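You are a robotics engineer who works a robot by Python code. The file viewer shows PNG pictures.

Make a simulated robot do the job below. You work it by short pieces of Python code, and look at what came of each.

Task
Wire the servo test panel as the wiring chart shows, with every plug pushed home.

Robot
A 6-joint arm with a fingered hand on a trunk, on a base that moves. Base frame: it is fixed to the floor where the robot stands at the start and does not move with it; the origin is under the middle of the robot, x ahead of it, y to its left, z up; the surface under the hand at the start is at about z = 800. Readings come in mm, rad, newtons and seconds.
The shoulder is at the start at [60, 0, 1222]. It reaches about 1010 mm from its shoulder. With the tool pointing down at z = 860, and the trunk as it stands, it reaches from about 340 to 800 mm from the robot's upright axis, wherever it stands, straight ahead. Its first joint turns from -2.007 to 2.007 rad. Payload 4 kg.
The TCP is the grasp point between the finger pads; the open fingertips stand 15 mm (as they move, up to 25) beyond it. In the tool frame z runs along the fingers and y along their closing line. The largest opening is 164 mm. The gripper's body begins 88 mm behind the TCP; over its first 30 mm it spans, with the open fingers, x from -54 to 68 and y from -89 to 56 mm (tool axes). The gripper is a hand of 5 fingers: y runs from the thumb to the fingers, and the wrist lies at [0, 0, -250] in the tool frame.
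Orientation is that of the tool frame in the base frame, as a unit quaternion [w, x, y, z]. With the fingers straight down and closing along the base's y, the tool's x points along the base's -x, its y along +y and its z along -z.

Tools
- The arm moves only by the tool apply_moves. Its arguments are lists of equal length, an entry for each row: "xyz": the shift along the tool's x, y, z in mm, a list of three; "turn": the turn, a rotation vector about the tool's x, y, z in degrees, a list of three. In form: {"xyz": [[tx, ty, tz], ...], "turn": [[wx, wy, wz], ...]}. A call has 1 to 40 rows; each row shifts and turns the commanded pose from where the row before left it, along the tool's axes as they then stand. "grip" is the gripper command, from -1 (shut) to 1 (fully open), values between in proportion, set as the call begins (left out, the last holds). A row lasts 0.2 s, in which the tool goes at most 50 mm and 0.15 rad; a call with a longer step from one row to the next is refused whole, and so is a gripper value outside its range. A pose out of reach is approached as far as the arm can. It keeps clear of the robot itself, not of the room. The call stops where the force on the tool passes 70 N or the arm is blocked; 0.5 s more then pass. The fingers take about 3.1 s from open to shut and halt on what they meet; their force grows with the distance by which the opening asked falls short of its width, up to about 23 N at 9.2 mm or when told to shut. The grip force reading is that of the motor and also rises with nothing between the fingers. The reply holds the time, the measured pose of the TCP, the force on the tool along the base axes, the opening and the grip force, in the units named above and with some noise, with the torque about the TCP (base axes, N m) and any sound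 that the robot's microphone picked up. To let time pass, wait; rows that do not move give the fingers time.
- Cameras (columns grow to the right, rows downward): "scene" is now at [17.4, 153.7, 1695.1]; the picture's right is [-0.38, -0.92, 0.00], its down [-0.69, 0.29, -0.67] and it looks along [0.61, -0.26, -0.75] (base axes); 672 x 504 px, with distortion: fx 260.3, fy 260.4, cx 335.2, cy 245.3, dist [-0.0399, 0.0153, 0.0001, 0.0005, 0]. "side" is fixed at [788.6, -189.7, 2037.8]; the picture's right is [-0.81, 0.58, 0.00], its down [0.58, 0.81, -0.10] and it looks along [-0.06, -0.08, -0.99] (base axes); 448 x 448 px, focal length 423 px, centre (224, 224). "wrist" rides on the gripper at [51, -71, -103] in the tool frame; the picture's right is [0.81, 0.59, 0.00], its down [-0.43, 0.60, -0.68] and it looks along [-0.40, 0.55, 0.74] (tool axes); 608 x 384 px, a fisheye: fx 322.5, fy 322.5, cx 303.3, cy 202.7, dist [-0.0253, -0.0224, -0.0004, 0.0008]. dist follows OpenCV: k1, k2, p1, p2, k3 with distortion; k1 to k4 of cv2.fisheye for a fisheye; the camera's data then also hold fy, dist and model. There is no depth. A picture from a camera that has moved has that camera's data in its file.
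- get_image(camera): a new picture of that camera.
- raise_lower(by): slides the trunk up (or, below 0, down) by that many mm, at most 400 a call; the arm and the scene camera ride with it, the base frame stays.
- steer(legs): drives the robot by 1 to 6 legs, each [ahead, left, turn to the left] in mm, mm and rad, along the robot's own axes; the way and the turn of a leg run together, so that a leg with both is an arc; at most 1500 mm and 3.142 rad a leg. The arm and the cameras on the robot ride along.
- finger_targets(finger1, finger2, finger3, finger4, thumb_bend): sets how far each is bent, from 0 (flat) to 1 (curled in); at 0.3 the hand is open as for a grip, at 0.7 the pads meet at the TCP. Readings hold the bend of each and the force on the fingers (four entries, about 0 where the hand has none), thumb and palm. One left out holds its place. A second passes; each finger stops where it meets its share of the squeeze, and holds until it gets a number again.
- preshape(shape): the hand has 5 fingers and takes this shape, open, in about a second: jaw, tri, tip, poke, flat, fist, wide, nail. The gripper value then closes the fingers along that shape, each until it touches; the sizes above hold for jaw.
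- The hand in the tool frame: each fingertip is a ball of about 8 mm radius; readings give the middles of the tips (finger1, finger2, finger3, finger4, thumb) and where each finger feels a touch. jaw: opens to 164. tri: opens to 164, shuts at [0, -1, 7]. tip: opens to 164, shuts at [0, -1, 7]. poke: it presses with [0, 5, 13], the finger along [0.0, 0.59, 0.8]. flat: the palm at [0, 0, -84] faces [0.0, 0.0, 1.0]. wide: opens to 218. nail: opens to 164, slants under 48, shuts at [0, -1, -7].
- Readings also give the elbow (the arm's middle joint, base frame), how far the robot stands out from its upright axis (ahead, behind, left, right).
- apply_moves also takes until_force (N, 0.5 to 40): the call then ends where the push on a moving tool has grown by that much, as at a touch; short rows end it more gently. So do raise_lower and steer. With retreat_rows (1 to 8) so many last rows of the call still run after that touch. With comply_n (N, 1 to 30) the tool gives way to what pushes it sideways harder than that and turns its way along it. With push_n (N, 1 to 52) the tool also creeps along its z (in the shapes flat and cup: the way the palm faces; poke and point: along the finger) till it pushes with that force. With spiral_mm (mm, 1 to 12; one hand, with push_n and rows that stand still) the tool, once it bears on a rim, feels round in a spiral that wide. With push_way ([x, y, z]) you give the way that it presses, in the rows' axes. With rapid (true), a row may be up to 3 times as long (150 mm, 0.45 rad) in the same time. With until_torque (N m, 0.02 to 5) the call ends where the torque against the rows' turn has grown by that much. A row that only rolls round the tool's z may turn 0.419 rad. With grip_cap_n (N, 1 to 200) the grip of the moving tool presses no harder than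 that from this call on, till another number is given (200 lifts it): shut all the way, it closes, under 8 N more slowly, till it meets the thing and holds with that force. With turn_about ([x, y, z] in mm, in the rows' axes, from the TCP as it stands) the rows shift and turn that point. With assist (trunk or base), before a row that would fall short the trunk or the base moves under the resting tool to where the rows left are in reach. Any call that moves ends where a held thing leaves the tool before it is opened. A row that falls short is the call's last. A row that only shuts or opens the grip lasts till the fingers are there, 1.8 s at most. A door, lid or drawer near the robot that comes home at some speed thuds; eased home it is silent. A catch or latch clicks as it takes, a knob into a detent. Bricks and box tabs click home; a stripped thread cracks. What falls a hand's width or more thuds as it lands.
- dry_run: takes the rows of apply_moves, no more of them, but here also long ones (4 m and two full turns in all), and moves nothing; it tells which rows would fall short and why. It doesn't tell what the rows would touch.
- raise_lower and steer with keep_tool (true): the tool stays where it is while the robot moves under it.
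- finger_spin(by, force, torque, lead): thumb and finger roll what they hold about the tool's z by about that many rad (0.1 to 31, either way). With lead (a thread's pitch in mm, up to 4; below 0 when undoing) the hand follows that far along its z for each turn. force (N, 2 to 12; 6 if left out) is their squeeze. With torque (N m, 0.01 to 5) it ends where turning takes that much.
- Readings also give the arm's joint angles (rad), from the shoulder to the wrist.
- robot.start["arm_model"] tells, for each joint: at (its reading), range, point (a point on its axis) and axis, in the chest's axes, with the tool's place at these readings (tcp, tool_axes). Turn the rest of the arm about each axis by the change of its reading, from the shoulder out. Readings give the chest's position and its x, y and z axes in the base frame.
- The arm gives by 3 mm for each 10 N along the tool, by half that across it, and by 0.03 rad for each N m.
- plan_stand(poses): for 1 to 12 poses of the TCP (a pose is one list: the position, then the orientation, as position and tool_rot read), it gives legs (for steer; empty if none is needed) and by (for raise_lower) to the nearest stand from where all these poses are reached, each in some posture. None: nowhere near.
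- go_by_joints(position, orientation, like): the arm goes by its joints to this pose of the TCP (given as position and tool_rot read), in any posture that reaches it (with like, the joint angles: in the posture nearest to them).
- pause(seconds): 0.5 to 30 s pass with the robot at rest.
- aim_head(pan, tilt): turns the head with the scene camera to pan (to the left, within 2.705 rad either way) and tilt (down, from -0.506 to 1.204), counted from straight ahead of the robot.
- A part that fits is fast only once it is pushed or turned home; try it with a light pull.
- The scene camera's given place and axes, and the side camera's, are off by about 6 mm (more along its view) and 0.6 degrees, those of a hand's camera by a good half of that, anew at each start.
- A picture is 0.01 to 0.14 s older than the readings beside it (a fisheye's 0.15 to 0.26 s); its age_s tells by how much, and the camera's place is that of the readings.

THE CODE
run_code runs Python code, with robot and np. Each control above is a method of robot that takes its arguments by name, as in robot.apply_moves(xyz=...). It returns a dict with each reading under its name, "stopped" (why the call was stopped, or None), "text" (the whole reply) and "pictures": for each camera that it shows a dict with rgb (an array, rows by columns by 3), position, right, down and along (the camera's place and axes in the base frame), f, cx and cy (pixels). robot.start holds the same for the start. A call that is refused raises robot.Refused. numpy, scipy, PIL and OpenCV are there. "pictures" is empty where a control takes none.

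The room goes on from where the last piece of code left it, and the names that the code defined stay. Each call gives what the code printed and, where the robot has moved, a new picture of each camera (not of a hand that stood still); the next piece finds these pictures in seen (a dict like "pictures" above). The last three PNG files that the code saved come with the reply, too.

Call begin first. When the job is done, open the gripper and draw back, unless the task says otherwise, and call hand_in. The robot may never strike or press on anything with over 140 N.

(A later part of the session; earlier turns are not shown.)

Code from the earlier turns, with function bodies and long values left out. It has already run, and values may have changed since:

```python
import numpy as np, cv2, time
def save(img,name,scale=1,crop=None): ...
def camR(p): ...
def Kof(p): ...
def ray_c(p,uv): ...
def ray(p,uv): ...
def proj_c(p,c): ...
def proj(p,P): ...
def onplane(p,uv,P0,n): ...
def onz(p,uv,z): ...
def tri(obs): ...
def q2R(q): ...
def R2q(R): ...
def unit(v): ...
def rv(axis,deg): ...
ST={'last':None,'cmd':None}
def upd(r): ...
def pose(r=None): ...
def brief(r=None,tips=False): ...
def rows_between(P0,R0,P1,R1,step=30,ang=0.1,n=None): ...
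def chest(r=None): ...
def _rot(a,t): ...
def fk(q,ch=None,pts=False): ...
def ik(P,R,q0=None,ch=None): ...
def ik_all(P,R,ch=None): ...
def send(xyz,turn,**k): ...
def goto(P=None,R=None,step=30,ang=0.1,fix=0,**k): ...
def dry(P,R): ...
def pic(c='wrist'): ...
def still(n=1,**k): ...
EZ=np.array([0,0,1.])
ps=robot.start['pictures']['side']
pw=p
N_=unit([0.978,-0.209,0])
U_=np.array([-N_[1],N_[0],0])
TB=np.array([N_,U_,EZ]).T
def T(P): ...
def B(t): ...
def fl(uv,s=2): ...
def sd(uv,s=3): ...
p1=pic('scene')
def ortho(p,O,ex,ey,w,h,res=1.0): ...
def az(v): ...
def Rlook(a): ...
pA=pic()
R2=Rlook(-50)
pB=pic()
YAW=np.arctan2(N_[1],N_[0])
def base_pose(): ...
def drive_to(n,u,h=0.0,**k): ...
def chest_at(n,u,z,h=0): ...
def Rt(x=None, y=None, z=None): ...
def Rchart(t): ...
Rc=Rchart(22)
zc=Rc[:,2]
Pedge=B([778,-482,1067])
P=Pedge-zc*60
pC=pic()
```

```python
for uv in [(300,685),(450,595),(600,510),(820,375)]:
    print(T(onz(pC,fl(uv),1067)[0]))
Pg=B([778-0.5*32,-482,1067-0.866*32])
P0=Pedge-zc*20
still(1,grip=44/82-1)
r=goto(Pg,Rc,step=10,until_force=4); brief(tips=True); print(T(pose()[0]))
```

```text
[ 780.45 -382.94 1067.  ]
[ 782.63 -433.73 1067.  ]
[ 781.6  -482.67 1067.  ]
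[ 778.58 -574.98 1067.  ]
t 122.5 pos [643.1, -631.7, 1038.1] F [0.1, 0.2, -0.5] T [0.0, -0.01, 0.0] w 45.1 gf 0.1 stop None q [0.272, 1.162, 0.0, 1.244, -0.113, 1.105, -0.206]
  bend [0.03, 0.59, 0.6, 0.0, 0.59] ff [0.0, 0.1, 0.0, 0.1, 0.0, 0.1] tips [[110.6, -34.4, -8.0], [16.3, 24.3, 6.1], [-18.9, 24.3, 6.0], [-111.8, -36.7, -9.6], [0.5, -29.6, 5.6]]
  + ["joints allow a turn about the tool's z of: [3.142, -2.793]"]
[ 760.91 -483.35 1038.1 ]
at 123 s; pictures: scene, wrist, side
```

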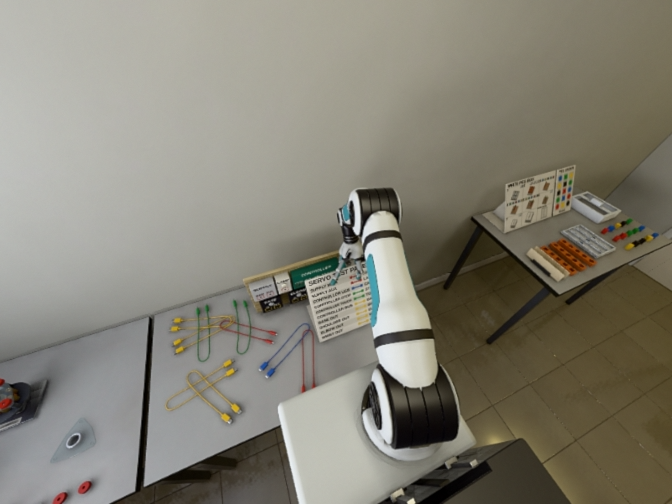

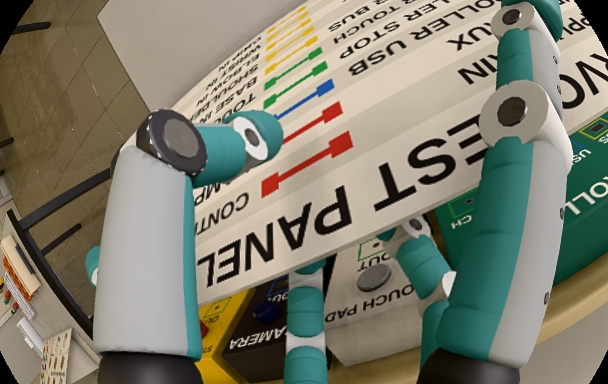

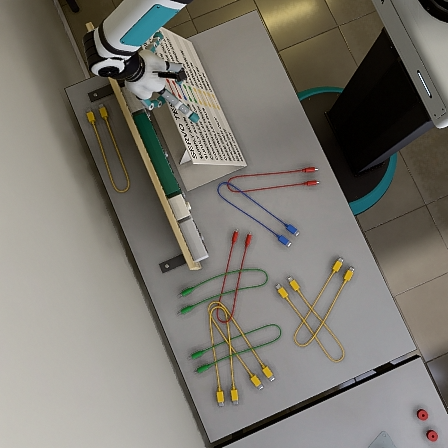

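```python
CH0=dict(side=robot.start['pictures']['side'])
still(1,grip=-1); still(3); brief(tips=True)
Pgrip,Rgrip=pose(); print(T(Pgrip))
Pf=B([629,-482,800])
def chart_tilt(a):
    Rr=rv(U_,-a); return Pf+Rr@(Pgrip-Pf), Rr@Rgrip
for a in (1,2,3):
    P,R=chart_tilt(a); print(T(P))
    r=goto(P,R,step=2,until_force=7); still(3); brief(); print(T(pose()[0]),T(ST['last']['mean force']))
    if r['stopped'] or np.linalg.norm(ST['last']['mean force'])>9: break
```

```text
t 126.5 pos [643.3, -631.8, 1038.1] F [-0.4, -0.2, 0.7] T [0.01, 0.01, -0.01] w 3.2 gf 23.0 stop None q [0.272, 1.162, 0.0, 1.244, -0.113, 1.105, -0.206]
  bend [0.27, 0.7, 0.69, 0.23, 0.69] ff [0.0, 15.0, 16.4, 0.0, 20.2, 0.0] tips [[90.2, -29.6, 4.8], [6.5, 6.9, 6.3], [-6.3, 6.5, 6.8], [-94.0, -29.7, 4.4], [0.4, -5.8, 4.8]]
  + ['mean force: [-0.4, -0.13, -0.05]', 'touch: [-, [4.6, 4.5, 5.3], [-4.0, 4.0, 5.7], -, [0.6, -0.8, 6.3]]', "joints allow a turn about the tool's z of: [3.142, -2.793]"]
[ 761.13 -483.41 1038.1 ]
[ 756.96 -483.41 1040.37]
t 128.2 pos [637.1, -631.1, 1041.8] F [-0.9, 0.4, -0.9] T [0.0, -0.02, 0.0] w 3.2 gf 22.5 stop None q [0.276, 1.131, 0.0, 1.293, -0.11, 1.07, -0.211]
  + ['mean force: [0.27, 0.0, -1.4]', 'touch: [-, [3.7, 4.0, 5.2], [-3.8, 3.8, 5.8], -, [-0.4, -0.6, 5.9]]', "joints allow a turn about the tool's z of: [3.142, -2.793]"]
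[ 754.92 -484.02 1041.8 ] [ 0.26  0.06 -1.4 ]
[ 752.74 -483.41 1042.57]
t 129.6 pos [635.8, -627.9, 1043.2] F [0.8, 0.6, -0.7] T [0.0, -0.06, -0.01] w 2.7 gf 23.1 stop None q [0.276, 1.115, 0.0, 1.319, -0.112, 1.052, -0.208]
  + ['mean force: [0.54, 0.0, -1.43]', 'touch: [-, [4.2, 3.8, 5.0], [-4.1, 2.6, 7.2], -, [0.4, -0.4, 6.0]]', "joints allow a turn about the tool's z of: [3.142, -2.793]"]
[ 752.98 -481.16 1043.2 ] [ 0.53  0.11 -1.43]
[ 748.49 -483.41 1044.69]
t 131.7 pos [630.6, -630.5, 1044.1] F [-0.5, -0.3, -1.4] T [0.0, -0.01, -0.03] w 2.8 gf 23.0 stop None q [0.284, 1.084, 0.0, 1.374, -0.106, 0.998, -0.218]
  + ['mean force: [0.19, 0.02, -1.52]', 'touch: [-, [4.4, 2.8, 4.8], [-4.1, 2.7, 5.2], -, [-0.6, -2.1, 6.2]]', "joints allow a turn about the tool's z of: [3.142, -2.793]"]
[ 748.44 -484.79 1044.1 ] [ 0.18  0.06 -1.52]
at 132 s; pictures: scene, wrist, side
```

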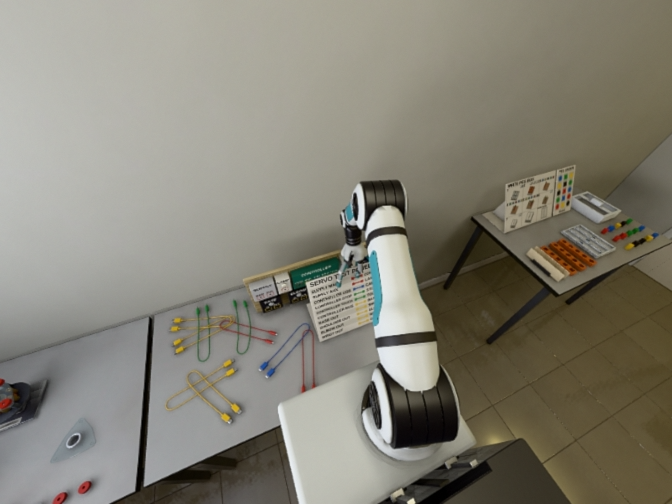

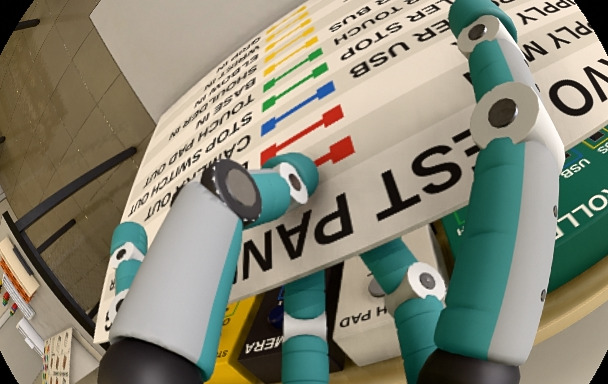

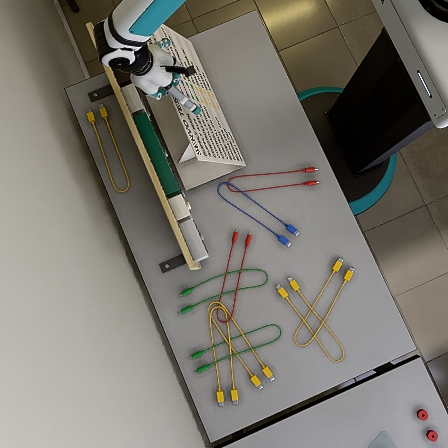

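```python
for a in (7,11,15):
    P,R=chart_tilt(a); r=goto(P,R,step=5,until_force=7); brief()
P,R=pose()
r=goto(P+B([-5,0,30]),R,step=5,until_force=7); still(3); brief(); print(T(pose()[0]))
r=goto(P+B([-40,0,130]),R,step=10); still(3); brief(); print(T(pose()[0]))
upd(robot.aim_head(pan=0.0,tilt=1.0))
```

```text
t 133.7 pos [612.9, -624.7, 1053.8] F [0.4, 0.4, -0.7] T [-0.01, 0.01, 0.0] w 2.8 gf 23.1 stop None q [0.298, 0.993, 0.0, 1.524, -0.096, 0.878, -0.227]
  + ['touch: [-, [3.7, 3.6, 5.2], [-3.6, 3.4, 5.4], -, [0.5, -2.8, 5.7]]', "joints allow a turn about the tool's z of: [3.142, -2.793]"]
t 135.0 pos [597.2, -622.8, 1058.7] F [1.4, 0.5, -2.0] T [0.02, 0.03, -0.01] w 2.9 gf 22.6 stop None q [0.318, 0.911, 0.0, 1.665, -0.086, 0.744, -0.25]
  + ['touch: [-, [3.4, 3.3, 4.4], [-3.9, 3.6, 5.9], -, [-0.5, -1.7, 6.1]]', "joints allow a turn about the tool's z of: [3.142, -2.618]"]
t 136.3 pos [579.0, -617.2, 1064.3] F [-0.3, 0.1, -1.9] T [-0.02, 0.05, 0.0] w 2.9 gf 23.3 stop None q [0.339, 0.834, 0.0, 1.805, -0.063, 0.613, -0.288]
  + ['touch: [-, [4.0, 3.4, 4.9], [-3.9, 3.5, 6.0], -, [-0.1, -1.9, 6.1]]', "joints allow a turn about the tool's z of: [3.316, -2.618]"]
t 139.3 pos [575.8, -615.8, 1092.4] F [-0.6, -0.3, -2.4] T [0.0, 0.01, -0.02] w 2.9 gf 22.8 stop None q [0.342, 0.763, 0.0, 1.841, -0.059, 0.649, -0.293]
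  + ['mean force: [0.03, -0.1, -3.01]', 'touch: [-, [4.3, 3.4, 5.6], [-3.6, 2.4, 5.9], -, [0.1, -2.0, 6.4]]', "joints allow a turn about the tool's z of: [3.316, -2.618]"]
[ 691.78 -481.87 1092.4 ]
t 143.1 pos [539.0, -610.3, 1195.2] F [-0.3, -0.4, -2.2] T [0.05, 0.0, -0.02] w 3.6 gf 23.2 stop None q [0.372, 0.478, 0.0, 1.991, -0.056, 0.782, -0.332]
  + ['mean force: [0.19, -0.21, -2.84]', 'touch: [-, [4.7, 2.7, 4.8], [-3.9, 1.7, 6.0], -, [0.1, -1.6, 6.2]]', "joints allow a turn about the tool's z of: [3.316, -2.618]"]
[ 654.64 -484.18 1195.2 ]
at 144 s; pictures: scene, wrist, side
```

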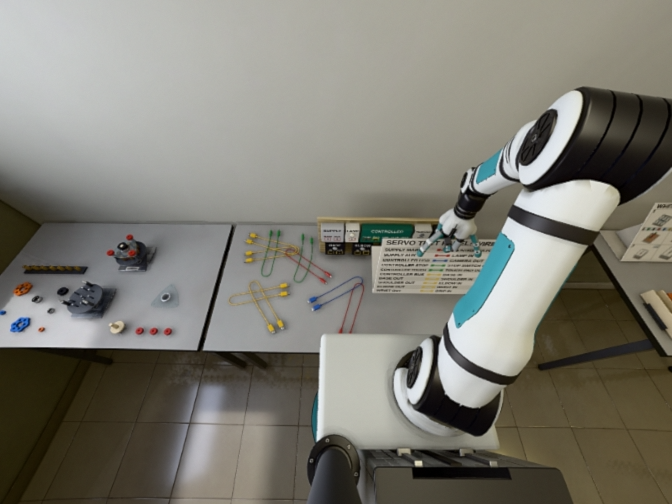

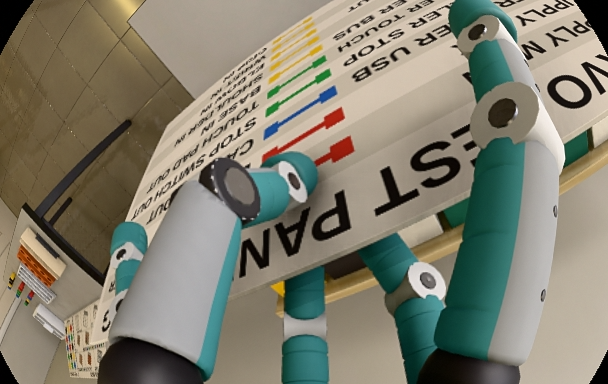

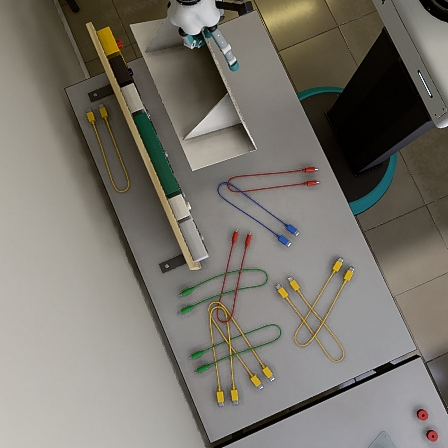

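```python
print(T(onz(p1,np.array([735,753])/2,0)[0]),T(onz(p1,np.array([697,722])/2,0)[0]))
P15,R15=chart_tilt(15)
def chart_place(a,nf,uf,rot):
    P,R=chart_tilt(a); Rz=rv(EZ,rot); return B([nf,uf,800])+Rz@(P-Pf), Rz@R
for bn,bu in[(85,450),(85,380)]:
  for a,dz in((15,130),(15,0),(0,0),(0,90)):
    P,R=chart_place(a,805,365,90); P=P+[0,0,dz]
    print(bn,bu,a,dz,[(np.round(q,2).tolist(),round(m,2)) for q,m in ik_all(P,R,chest_at(bn,bu,1440))])
drive_to(85,-300); drive_to(85,430); brief()
pD=pic('scene')
def topview(p,u0,u1,n0,n1,res=1.0,z=800,grid=50):
    im=ortho(p,B([n1,u1,z]),-U_,-N_,u1-u0,n1-n0,res)
    for u in range(int(np.ceil(u0/grid))*grid,int(u1)+1,grid):
        x=int((u1-u)*res); cv2.putText(im,str(u),(x-10,12),0,0.35,(255,0,255)); cv2.line(im,(x,14),(x,24),(255,0,255))
    for n in range(int(np.ceil(n0/grid))*grid,int(n1)+1,grid):
        y=int((n1-n)*res); cv2.putText(im,str(n),(0,y),0,0.35,(255,0,255)); cv2.line(im,(25,y),(35,y),(255,0,255))
    return im
save(topview(ps,-750,600,380,1080,1.1),'a.png')
```

```text
[427.58 329.69   0.  ] [430.81 473.84   0.  ]
85 450 15 130 [([-0.02, 0.91, 0.0, 1.24, -0.14, 1.01, -1.48], 0.4)]
85 450 15 0 [([-0.02, 1.14, 0.0, 1.17, -0.16, 0.85, -1.45], 0.57)]
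85 450 0 0 [([-0.21, 1.27, 0.0, 1.02, -0.45, 0.98, -1.08], 0.43), ([-0.21, 1.27, 0.0, 1.02, 2.69, -0.98, 2.06], 0.17)]
85 450 0 90 [([-0.21, 1.09, 0.0, 1.13, -0.43, 1.06, -1.12], 0.36), ([-0.21, 1.09, 0.0, 1.13, 2.71, -1.06, 2.02], 0.15)]
85 380 15 130 [([-0.12, 0.92, 0.0, 1.21, -0.14, 1.03, -1.38], 0.38)]
85 380 15 0 [([-0.12, 1.15, 0.0, 1.14, -0.16, 0.87, -1.35], 0.54)]
85 380 0 0 [([-0.31, 1.33, 0.0, 0.9, -0.42, 1.07, -1.03], 0.34), ([-0.31, 1.33, 0.0, 0.9, 2.73, -1.07, 2.11], 0.14)]
85 380 0 90 [([-0.31, 1.14, 0.0, 1.01, -0.4, 1.14, -1.06], 0.27), ([-0.31, 1.14, 0.0, 1.02, 2.74, -1.14, 2.08], 0.12)]
base (array([  83.92, -299.37]), np.float64(-0.004511817594994555)) None
base (array([ 76.  , 422.92]), np.float64(0.019787133776450166)) None
t 150.9 pos [598.7, 136.9, 1194.4] F [-0.8, 0.9, -3.1] T [-0.01, 0.0, -0.02] w 3.6 gf 23.3 stop None q [0.372, 0.478, 0.0, 1.991, -0.056, 0.782, -0.332]
  + ['touch: [-, [3.4, 3.2, 5.3], [-4.3, 1.9, 6.2], -, [0.3, -1.5, 5.9]]']
at 151 s; pictures: scene, wrist, side, a.png
```

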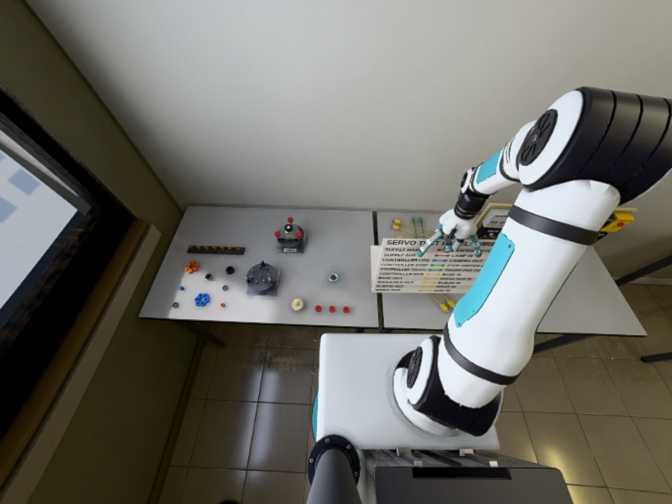

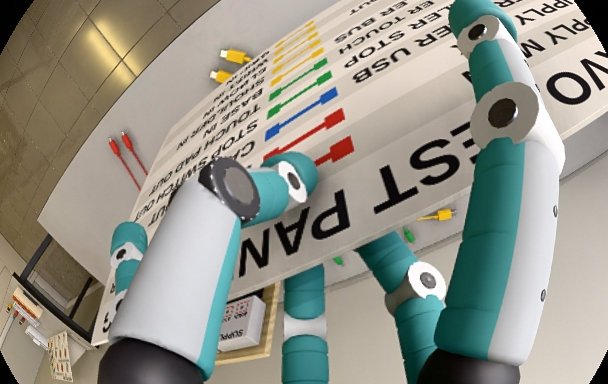

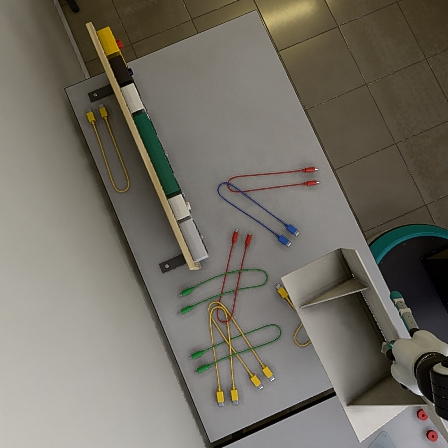

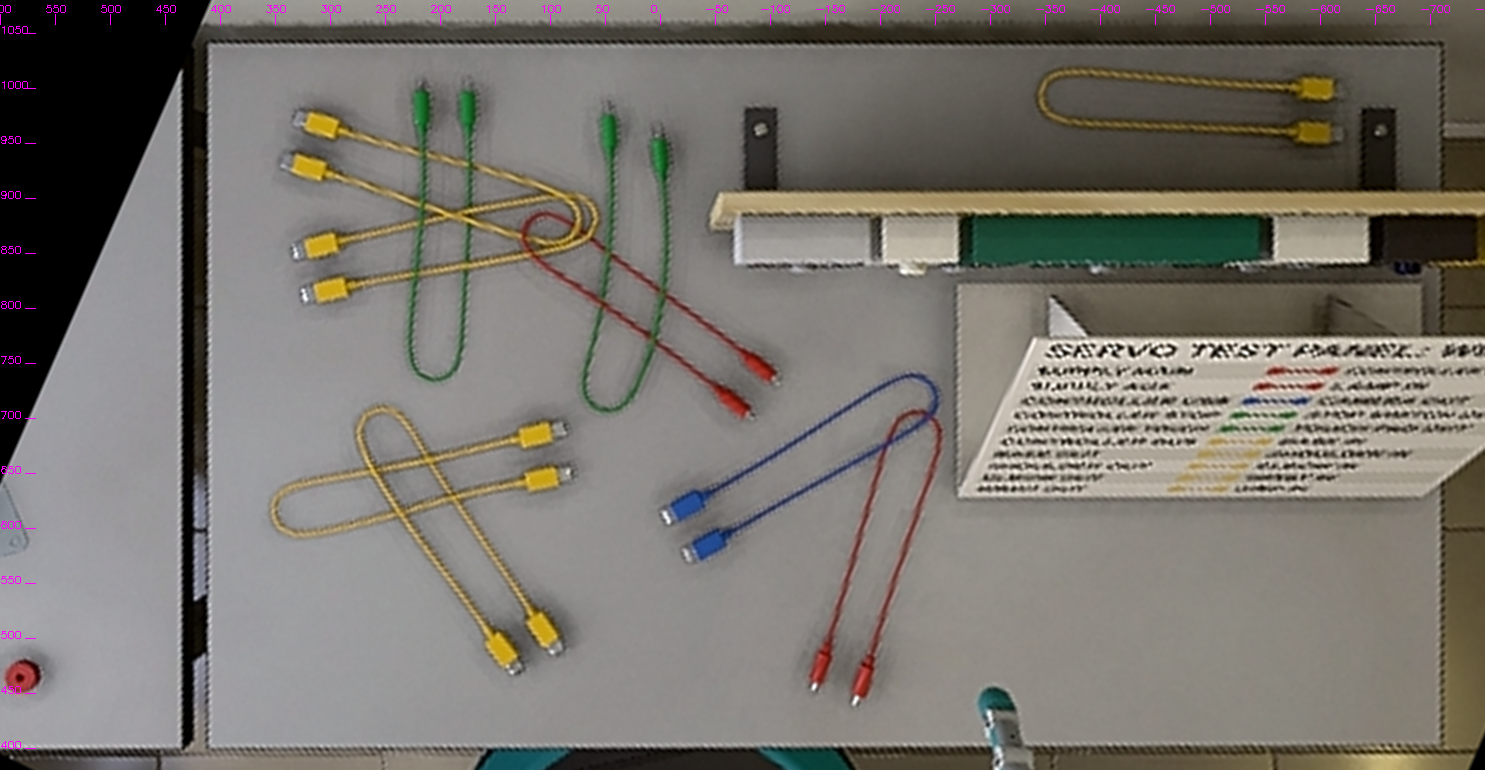

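```python
P,R=chart_place(15,700,385,90); goto(P+[0,0,130],R,step=10,ang=0.05); brief()
P,R=chart_place(15,812,385,90); goto(P+[0,0,50],R,step=8,ang=0.05,until_force=5); still(3); brief()
pE=pic('scene'); pF=pic('side')
save(topview(pE,200,1000,380,1080,1.2),'a.png'); save(topview(pF,200,700,380,1080,1.2),'b.png')
```

```text
t 158.3 pos [778.8, 292.6, 1195.6] F [0.8, 0.1, -2.9] T [0.0, -0.01, -0.01] w 3.6 gf 22.5 stop None q [-0.077, 0.66, 0.0, 1.672, -0.157, 0.827, -1.367]
  + ['touch: [-, [4.2, 2.3, 5.3], [-3.9, 1.6, 5.7], -, [0.4, -2.9, 6.4]]', "joints allow a turn about the tool's z of: [4.363, -1.571]"]
t 165.5 pos [891.9, 271.4, 1114.6] F [0.1, 0.0, -3.5] T [-0.04, -0.05, 0.02] w 3.5 gf 22.5 stop None q [-0.066, 1.084, 0.0, 1.117, -0.154, 0.958, -1.395]
  + ['mean force: [0.2, 0.16, -2.5]', 'touch: [-, [3.7, 2.2, 5.4], [-3.6, 2.5, 6.4], -, [-0.9, -2.0, 5.9]]', "joints allow a turn about the tool's z of: [4.363, -1.571]"]
at 165 s; pictures: scene, wrist, side, a.png, b.png
```

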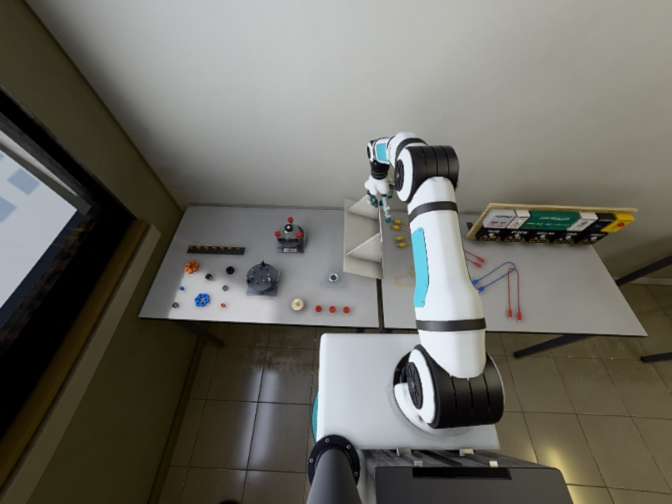

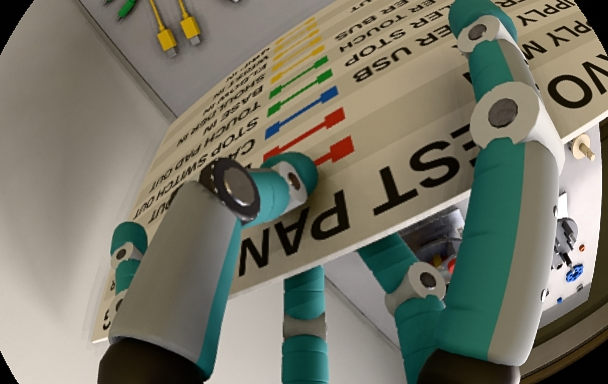

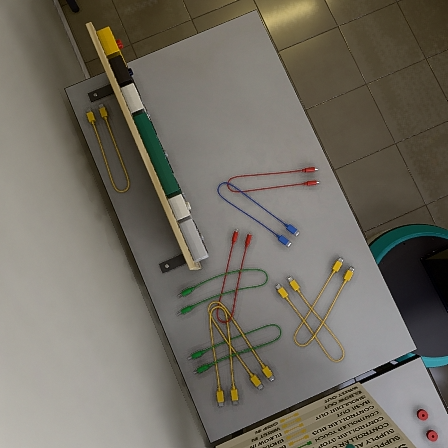

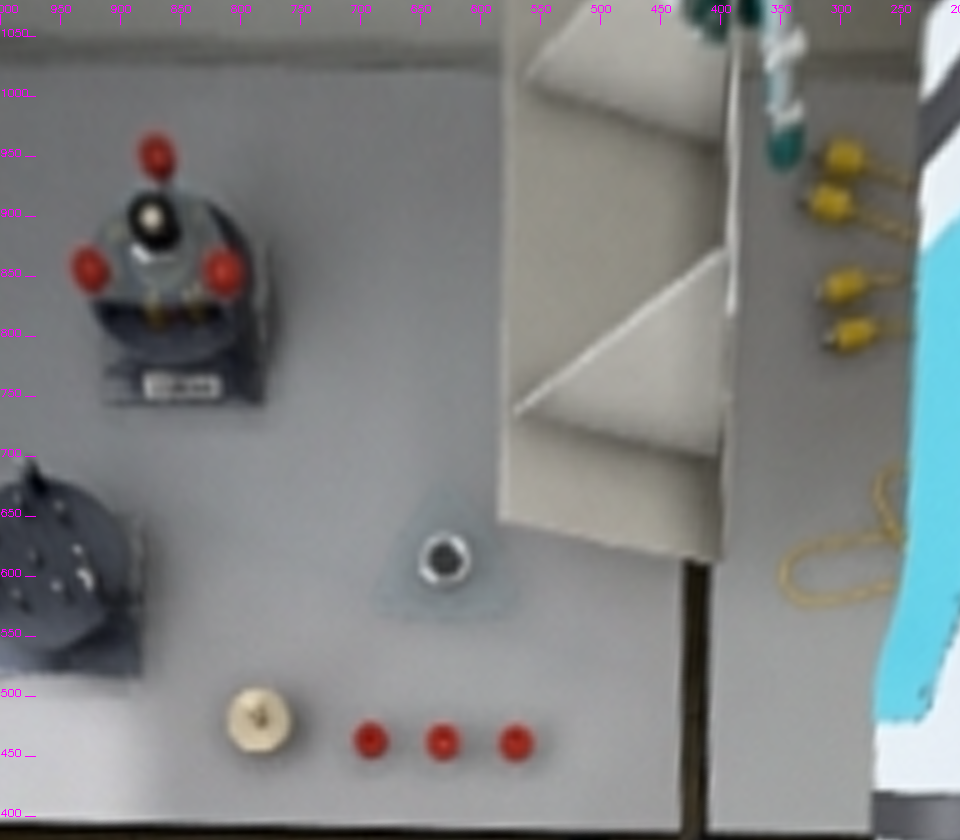

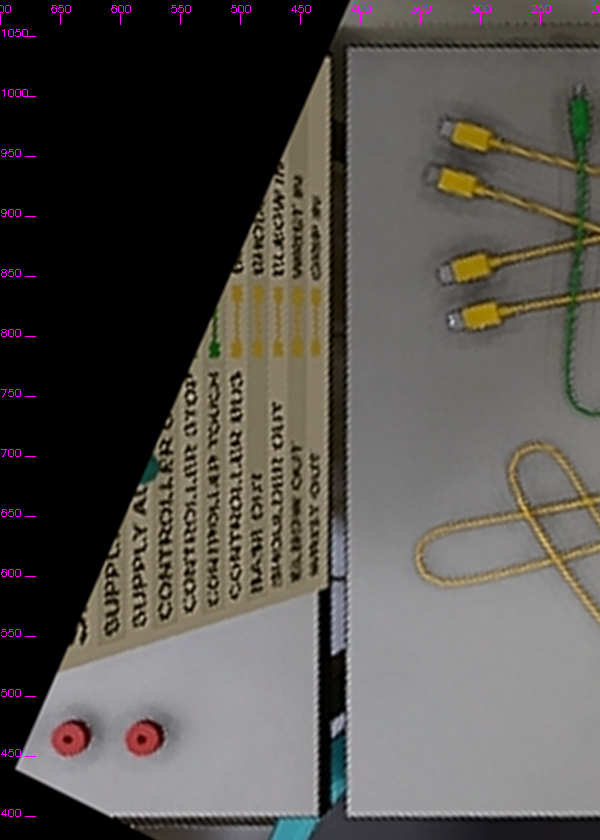

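```python
def cp2(a,ah):
    P,_=chart_place(a,812,383,90); _,R=chart_place(ah,812,383,90); return P,R
P,R=cp2(20,17); goto(P+[0,0,15],R,step=5); still(3); brief()
for a,ah in[(20,17),(16,14),(12,11),(8,7),(4,3),(1,0),(0,0)]:
    P,R=cp2(a,ah); r=goto(P,R,step=4,until_force=5); r2=still(3); print(a,T(pose()[0]),T(r2['mean force']),r['stopped'])
    if r['stopped']: break
pE=pic('scene'); pF=pic('side')
save(topview(pE,200,1000,380,1080,1.2),'a.png'); save(topview(pF,200,700,380,1080,1.2),'b.png')
```

```text
t 168.9 pos [885.2, 246.4, 1080.6] F [0.6, -0.7, -2.9] T [-0.03, -0.01, -0.02] w 3.0 gf 22.9 stop None q [-0.016, 1.136, 0.0, 1.108, -0.11, 0.901, -1.466]
  + ['mean force: [-0.18, 0.17, -2.86]', 'touch: [-, [3.8, 3.0, 4.5], [-3.1, 1.5, 5.5], -, [-0.2, -1.5, 5.5]]', "joints allow a turn about the tool's z of: [4.363, -1.396]"]
20 [ 813.94  426.01 1070.  ] [-0.04  0.04 -2.5 ] None
16 [ 812.24  444.97 1067.1 ] [ 0.12  0.07 -2.55] None
12 [ 814.21  459.2  1061.8 ] [0.76 0.95 2.18] stopped in row 5: the force on the tool changed by as much as was asked; the commanded pose now lies on the row's line, as far along as the tool got
at 176 s; pictures: scene, wrist, side, a.png, b.png
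```

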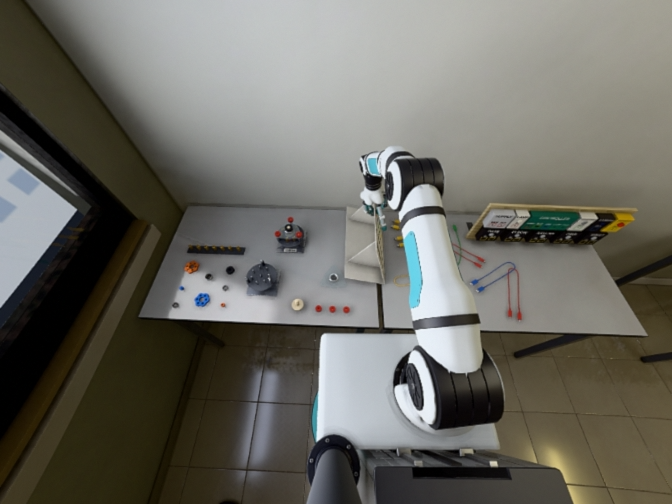

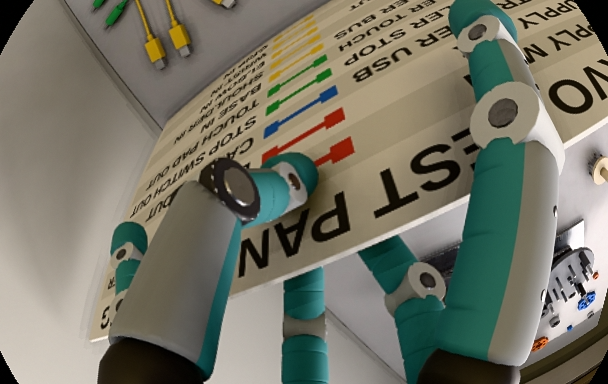

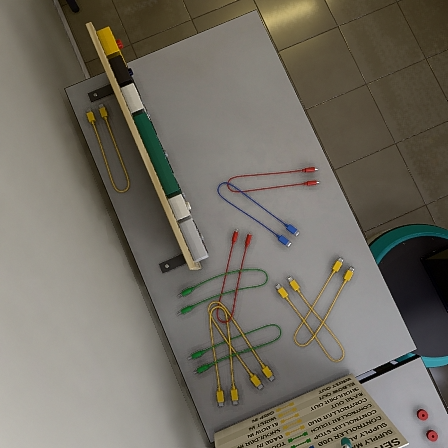

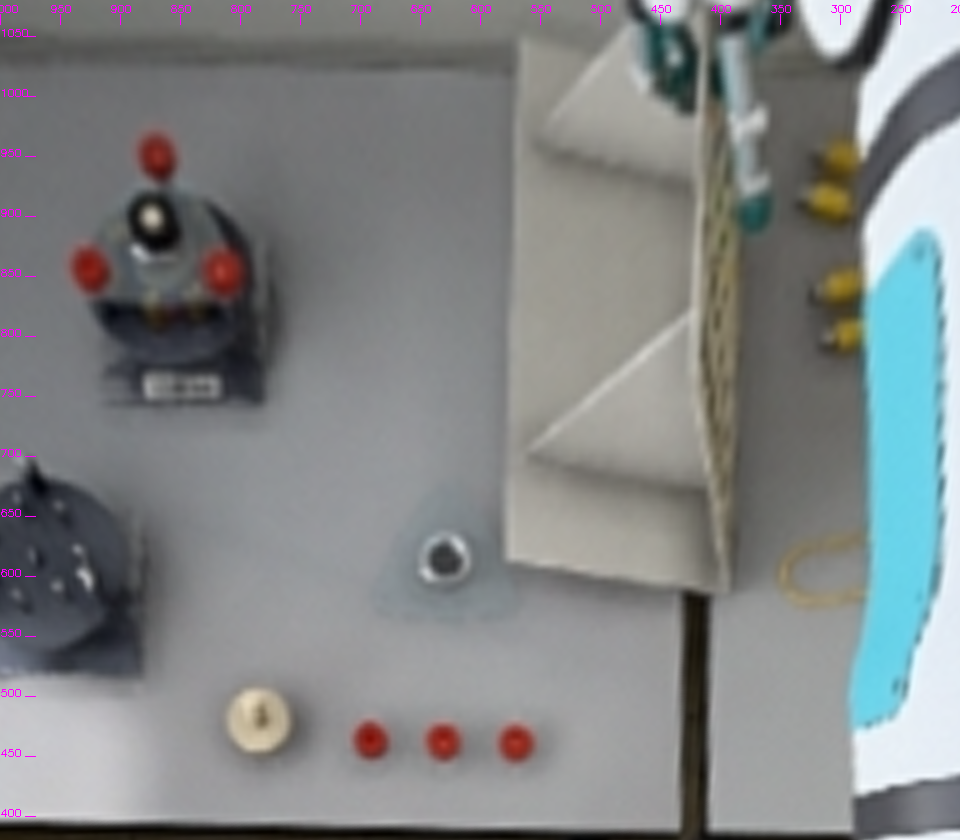

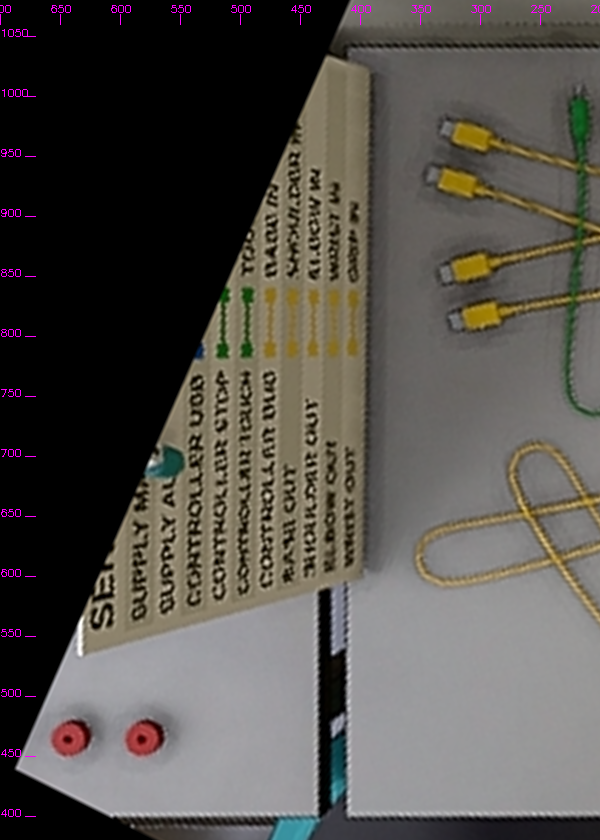

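```python
P,R=pose(); goto(P+[0,0,10],R,step=4); goto(P+B([5,-22,10]),R,step=4); still(3)
r=goto(P+B([5,-22,-5]),R,step=2,until_force=2.5); r2=still(3); print(T(pose()[0]),T(r2['mean force']),r['stopped'])
Pc,Rc0=pose(); tc=T(Pc); h=tc[2]-800
Pf2=B([tc[0],tc[1]-66,800])
for a in (4,8,11,13,15):
    Rr=rv(N_,-a); r=goto(Pf2+Rr@(Pc-Pf2),Rr@Rc0,step=4,until_force=5); r2=still(3); print(a,T(pose()[0]),T(r2['mean force']),r['stopped'])
    if r['stopped']: break
pE=pic('scene'); pF=pic('side')
save(topview(pE,200,1000,380,1080,1.2),'a.png'); save(topview(pF,200,700,380,1080,1.2),'b.png')
```

```text
[ 819.64  438.58 1065.4 ] [-0.05  0.17 -1.98] stopped in row 5: the force on the tool changed by as much as was asked; the commanded pose now lies on the row's line, as far along as the tool got
4 [ 820.35  457.75 1059.9 ] [ 0.16  0.71 -0.18] None
8 [ 818.94  475.34 1054.2 ] [-0.19  0.16 -1.99] None
11 [ 818.63  485.91 1047.5 ] [-0.07 -0.05 -1.93] None
13 [ 821.11  496.77 1044.  ] [ 0.09  0.49 -0.75] None
15 [ 820.13  504.74 1038.3 ] [ 0.36  0.73 -0.62] None
at 195 s; pictures: scene, wrist, side, a.png, b.png
```

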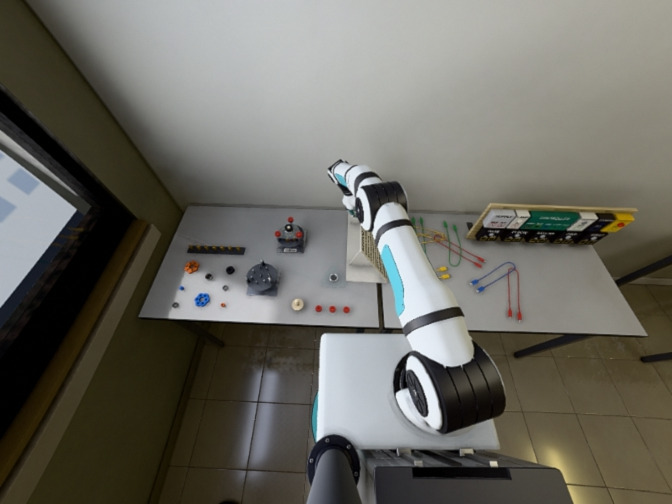

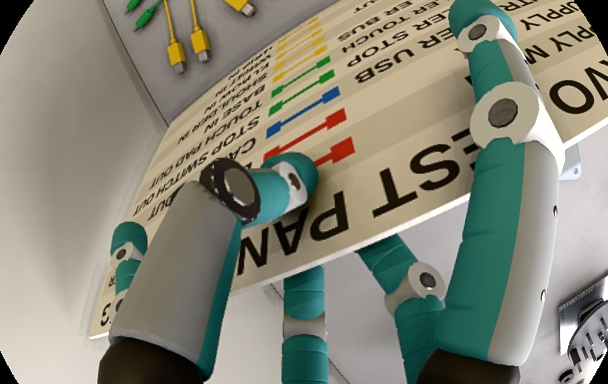

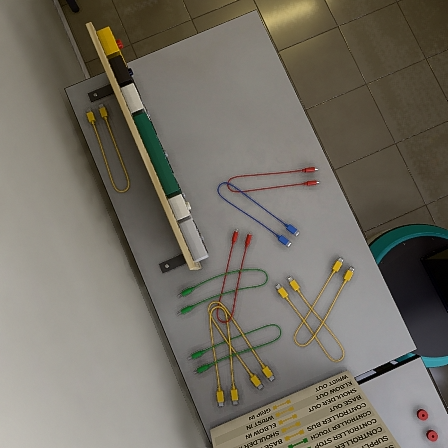

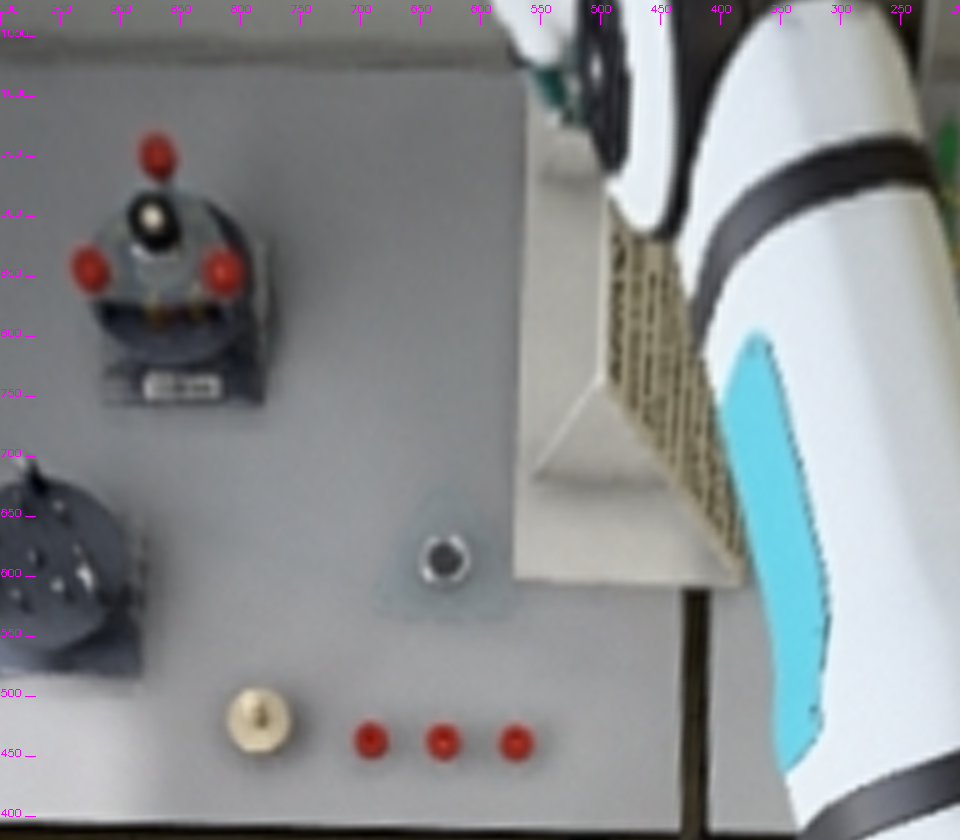

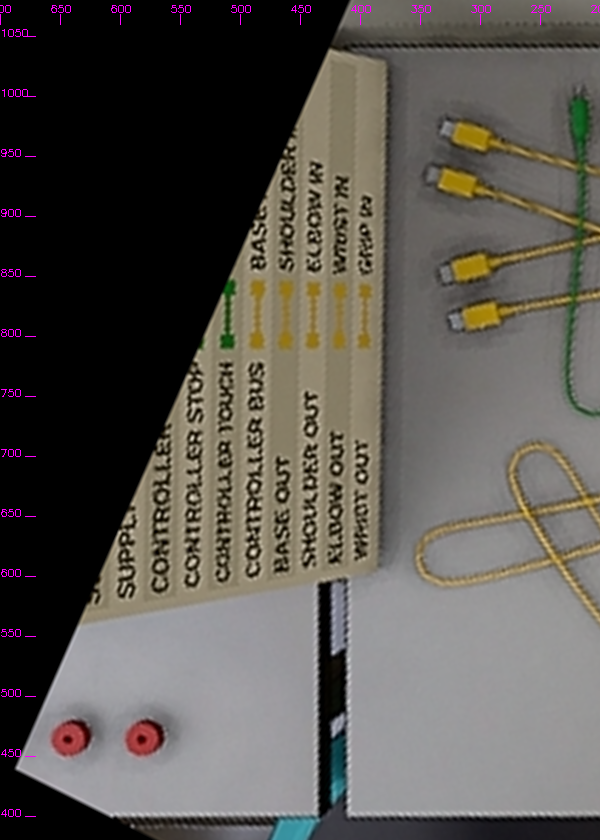

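```python
P,R=pose(); CHPARK=(P.copy(),R.copy())
still(1,grip=44/82-1); still(3); brief()
goto(P-R[:,2]*100,R,step=10,until_force=4); brief()
pE=pic('scene'); save(topview(pE,200,1000,380,1080,1.2),'a.png')
goto(B([560,400,1250]),Rlook(-12)); brief()
upd(robot.preshape(shape='wide'))
drive_to(80,-250); drive_to(130,-250); brief()
```

```text
t 197.8 pos [907.9, 322.3, 1038.0] F [-0.6, -0.4, -0.3] T [-0.03, 0.0, 0.04] w 42.4 gf 0.1 stop None q [-0.25, 1.389, 0.0, 0.794, -0.478, 1.127, -1.056]
  + ['mean force: [-0.08, 0.47, 0.01]', "joints allow a turn about the tool's z of: [4.014, -1.92]"]
t 202.1 pos [916.2, 364.8, 1128.6] F [0.0, -0.4, 0.0] T [0.0, 0.01, -0.03] w 42.4 gf 0.1 stop None q [-0.307, 1.239, 0.0, 0.836, -0.447, 1.244, -1.059]
  + ["joints allow a turn about the tool's z of: [4.014, -1.92]"]
t 205.4 pos [629.9, 275.6, 1254.2] F [-0.1, -0.2, 0.3] T [0.01, 0.01, 0.03] w 42.5 gf 0.2 stop None q [0.075, 0.237, 0.0, 2.155, 0.002, 0.754, -0.695]
  + ["joints allow a turn about the tool's z of: [3.665, -2.269]"]
base (array([  78.75, -246.49]), np.float64(-0.003492854304353532)) None
base (array([ 129.88, -250.8 ]), np.float64(-0.0034926878610439804)) None
t 212.1 pos [537.6, -406.2, 1254.6] F [-0.5, 0.1, -0.2] T [-0.03, 0.05, 0.01] w 216.9 gf 0.0 stop None q [0.075, 0.239, 0.0, 2.155, 0.002, 0.754, -0.695]
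at 212 s; pictures: scene, wrist, side, a.png
```

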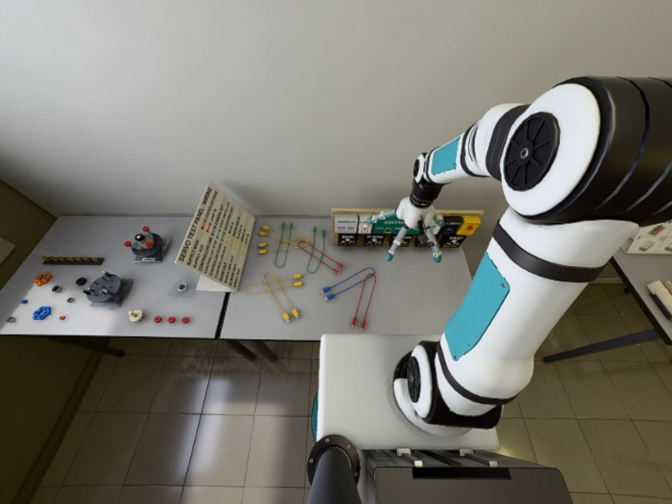

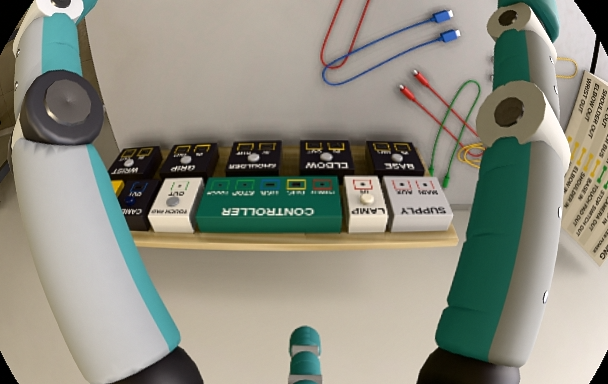

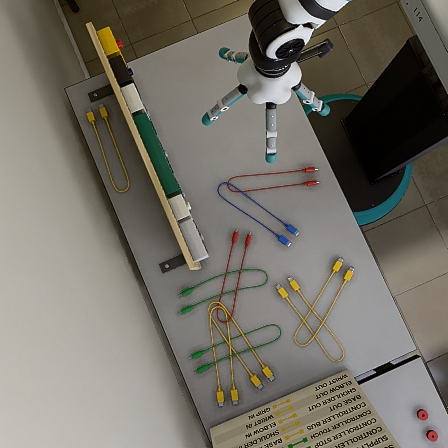

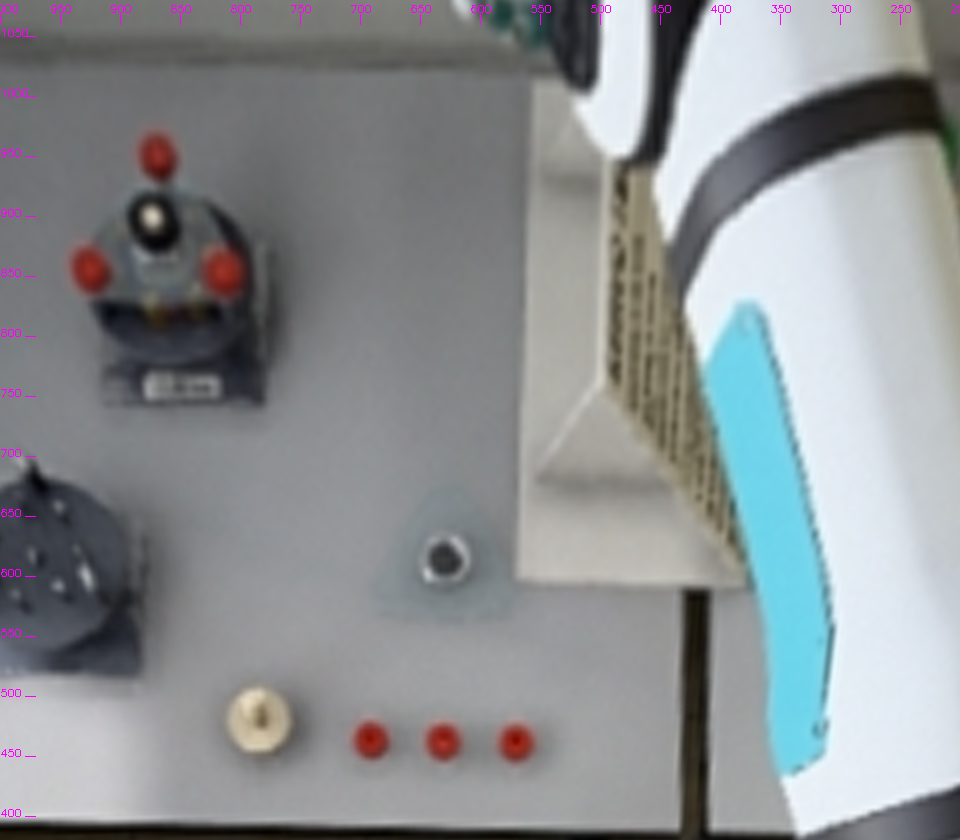

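```python
import pickle
pr=robot.start['pictures']['wrist']; P_,R_=pose(robot.start)
CAMT=R_.T@(pr['position']-P_); CAMR=R_.T@camR(pr); print(CAMT,CAMR)
pq=pic(); P_,R_=pq['tool']; print(R_.T@(pq['position']-P_), R_.T@camR(pq))
def Rview(tilt,yaw=0,roll=0):
    # tool z tilted toward the panel by tilt; camera on the robot's side; yaw about vertical
    R=Rlook(np.degrees(YAW)); R=rv(U_,-tilt)@R; R=R@rv([0,0,1],roll); return rv(EZ,yaw)@R
def cam_to(C,R): return B(C)-R@CAMT
goto(B([520,-250,1200]),Rview(20)); upd(robot.raise_lower(by=-100))
views=[]
for C,t,y in[([540,-200,1000],35,0),([540,-370,1000],35,0),([540,-540,1000],35,0)]:
    R=Rview(t,y); P=cam_to(C,R); print(T(P),ik(P,R))
    goto(P,R); still(2); views.append(pic())
def front(p,u0,u1,z0,z1,res=2,n=834,grid=20):
    im=ortho(p,B([n,u1,z1]),-U_,-EZ,u1-u0,z1-z0,res)
    if grid:
      for u in range(int(np.ceil(u0/grid))*grid,int(u1)+1,grid):
        x=int((u1-u)*res); cv2.putText(im,str(u),(x-10,12),0,0.3,(255,0,255)); cv2.line(im,(x,14),(x,20),(255,0,255))
      for z in range(int(np.ceil(z0/grid))*grid,int(z1)+1,grid):
        y=int((z1-z)*res); cv2.putText(im,str(z),(0,y),0,0.3,(255,0,255)); cv2.line(im,(25,y),(32,y),(255,0,255))
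    return im
save(np.hstack([front(views[0],-280,-50,810,1070,2.4),front(views[1],-470,-280,810,1070,2.4),front(views[2],-710,-470,810,1070,2.4)]),'a.png')
```

```text
[  52.4   -68.51 -104.06] [[ 0.81 -0.43 -0.4 ]
 [ 0.59  0.59  0.55]
 [-0.   -0.68  0.73]]
[  51.26  -69.98 -101.13] [[ 0.81 -0.43 -0.4 ]
 [ 0.59  0.59  0.55]
 [-0.   -0.68  0.74]]
[ 670.32 -202.08  964.21] (array([-0.15,  0.77,  0.  ,  2.3 ,  0.16, -0.54, -0.65]), 1.5559982104880067e-11, 0.2692789038864678)
[ 670.32 -372.08  964.21] (array([ 0.34,  0.78,  0.  ,  2.25, -0.41, -0.51, -0.55]), 4.2073025170566344e-15, 0.3152299089704975)
[ 670.32 -542.08  964.21] (array([ 0.71,  0.86,  0.  ,  1.99, -1.12, -0.43, -0.15]), 2.346376613225535e-14, 0.5765574806489819)
at 224 s; pictures: scene, wrist, side, a.png
```

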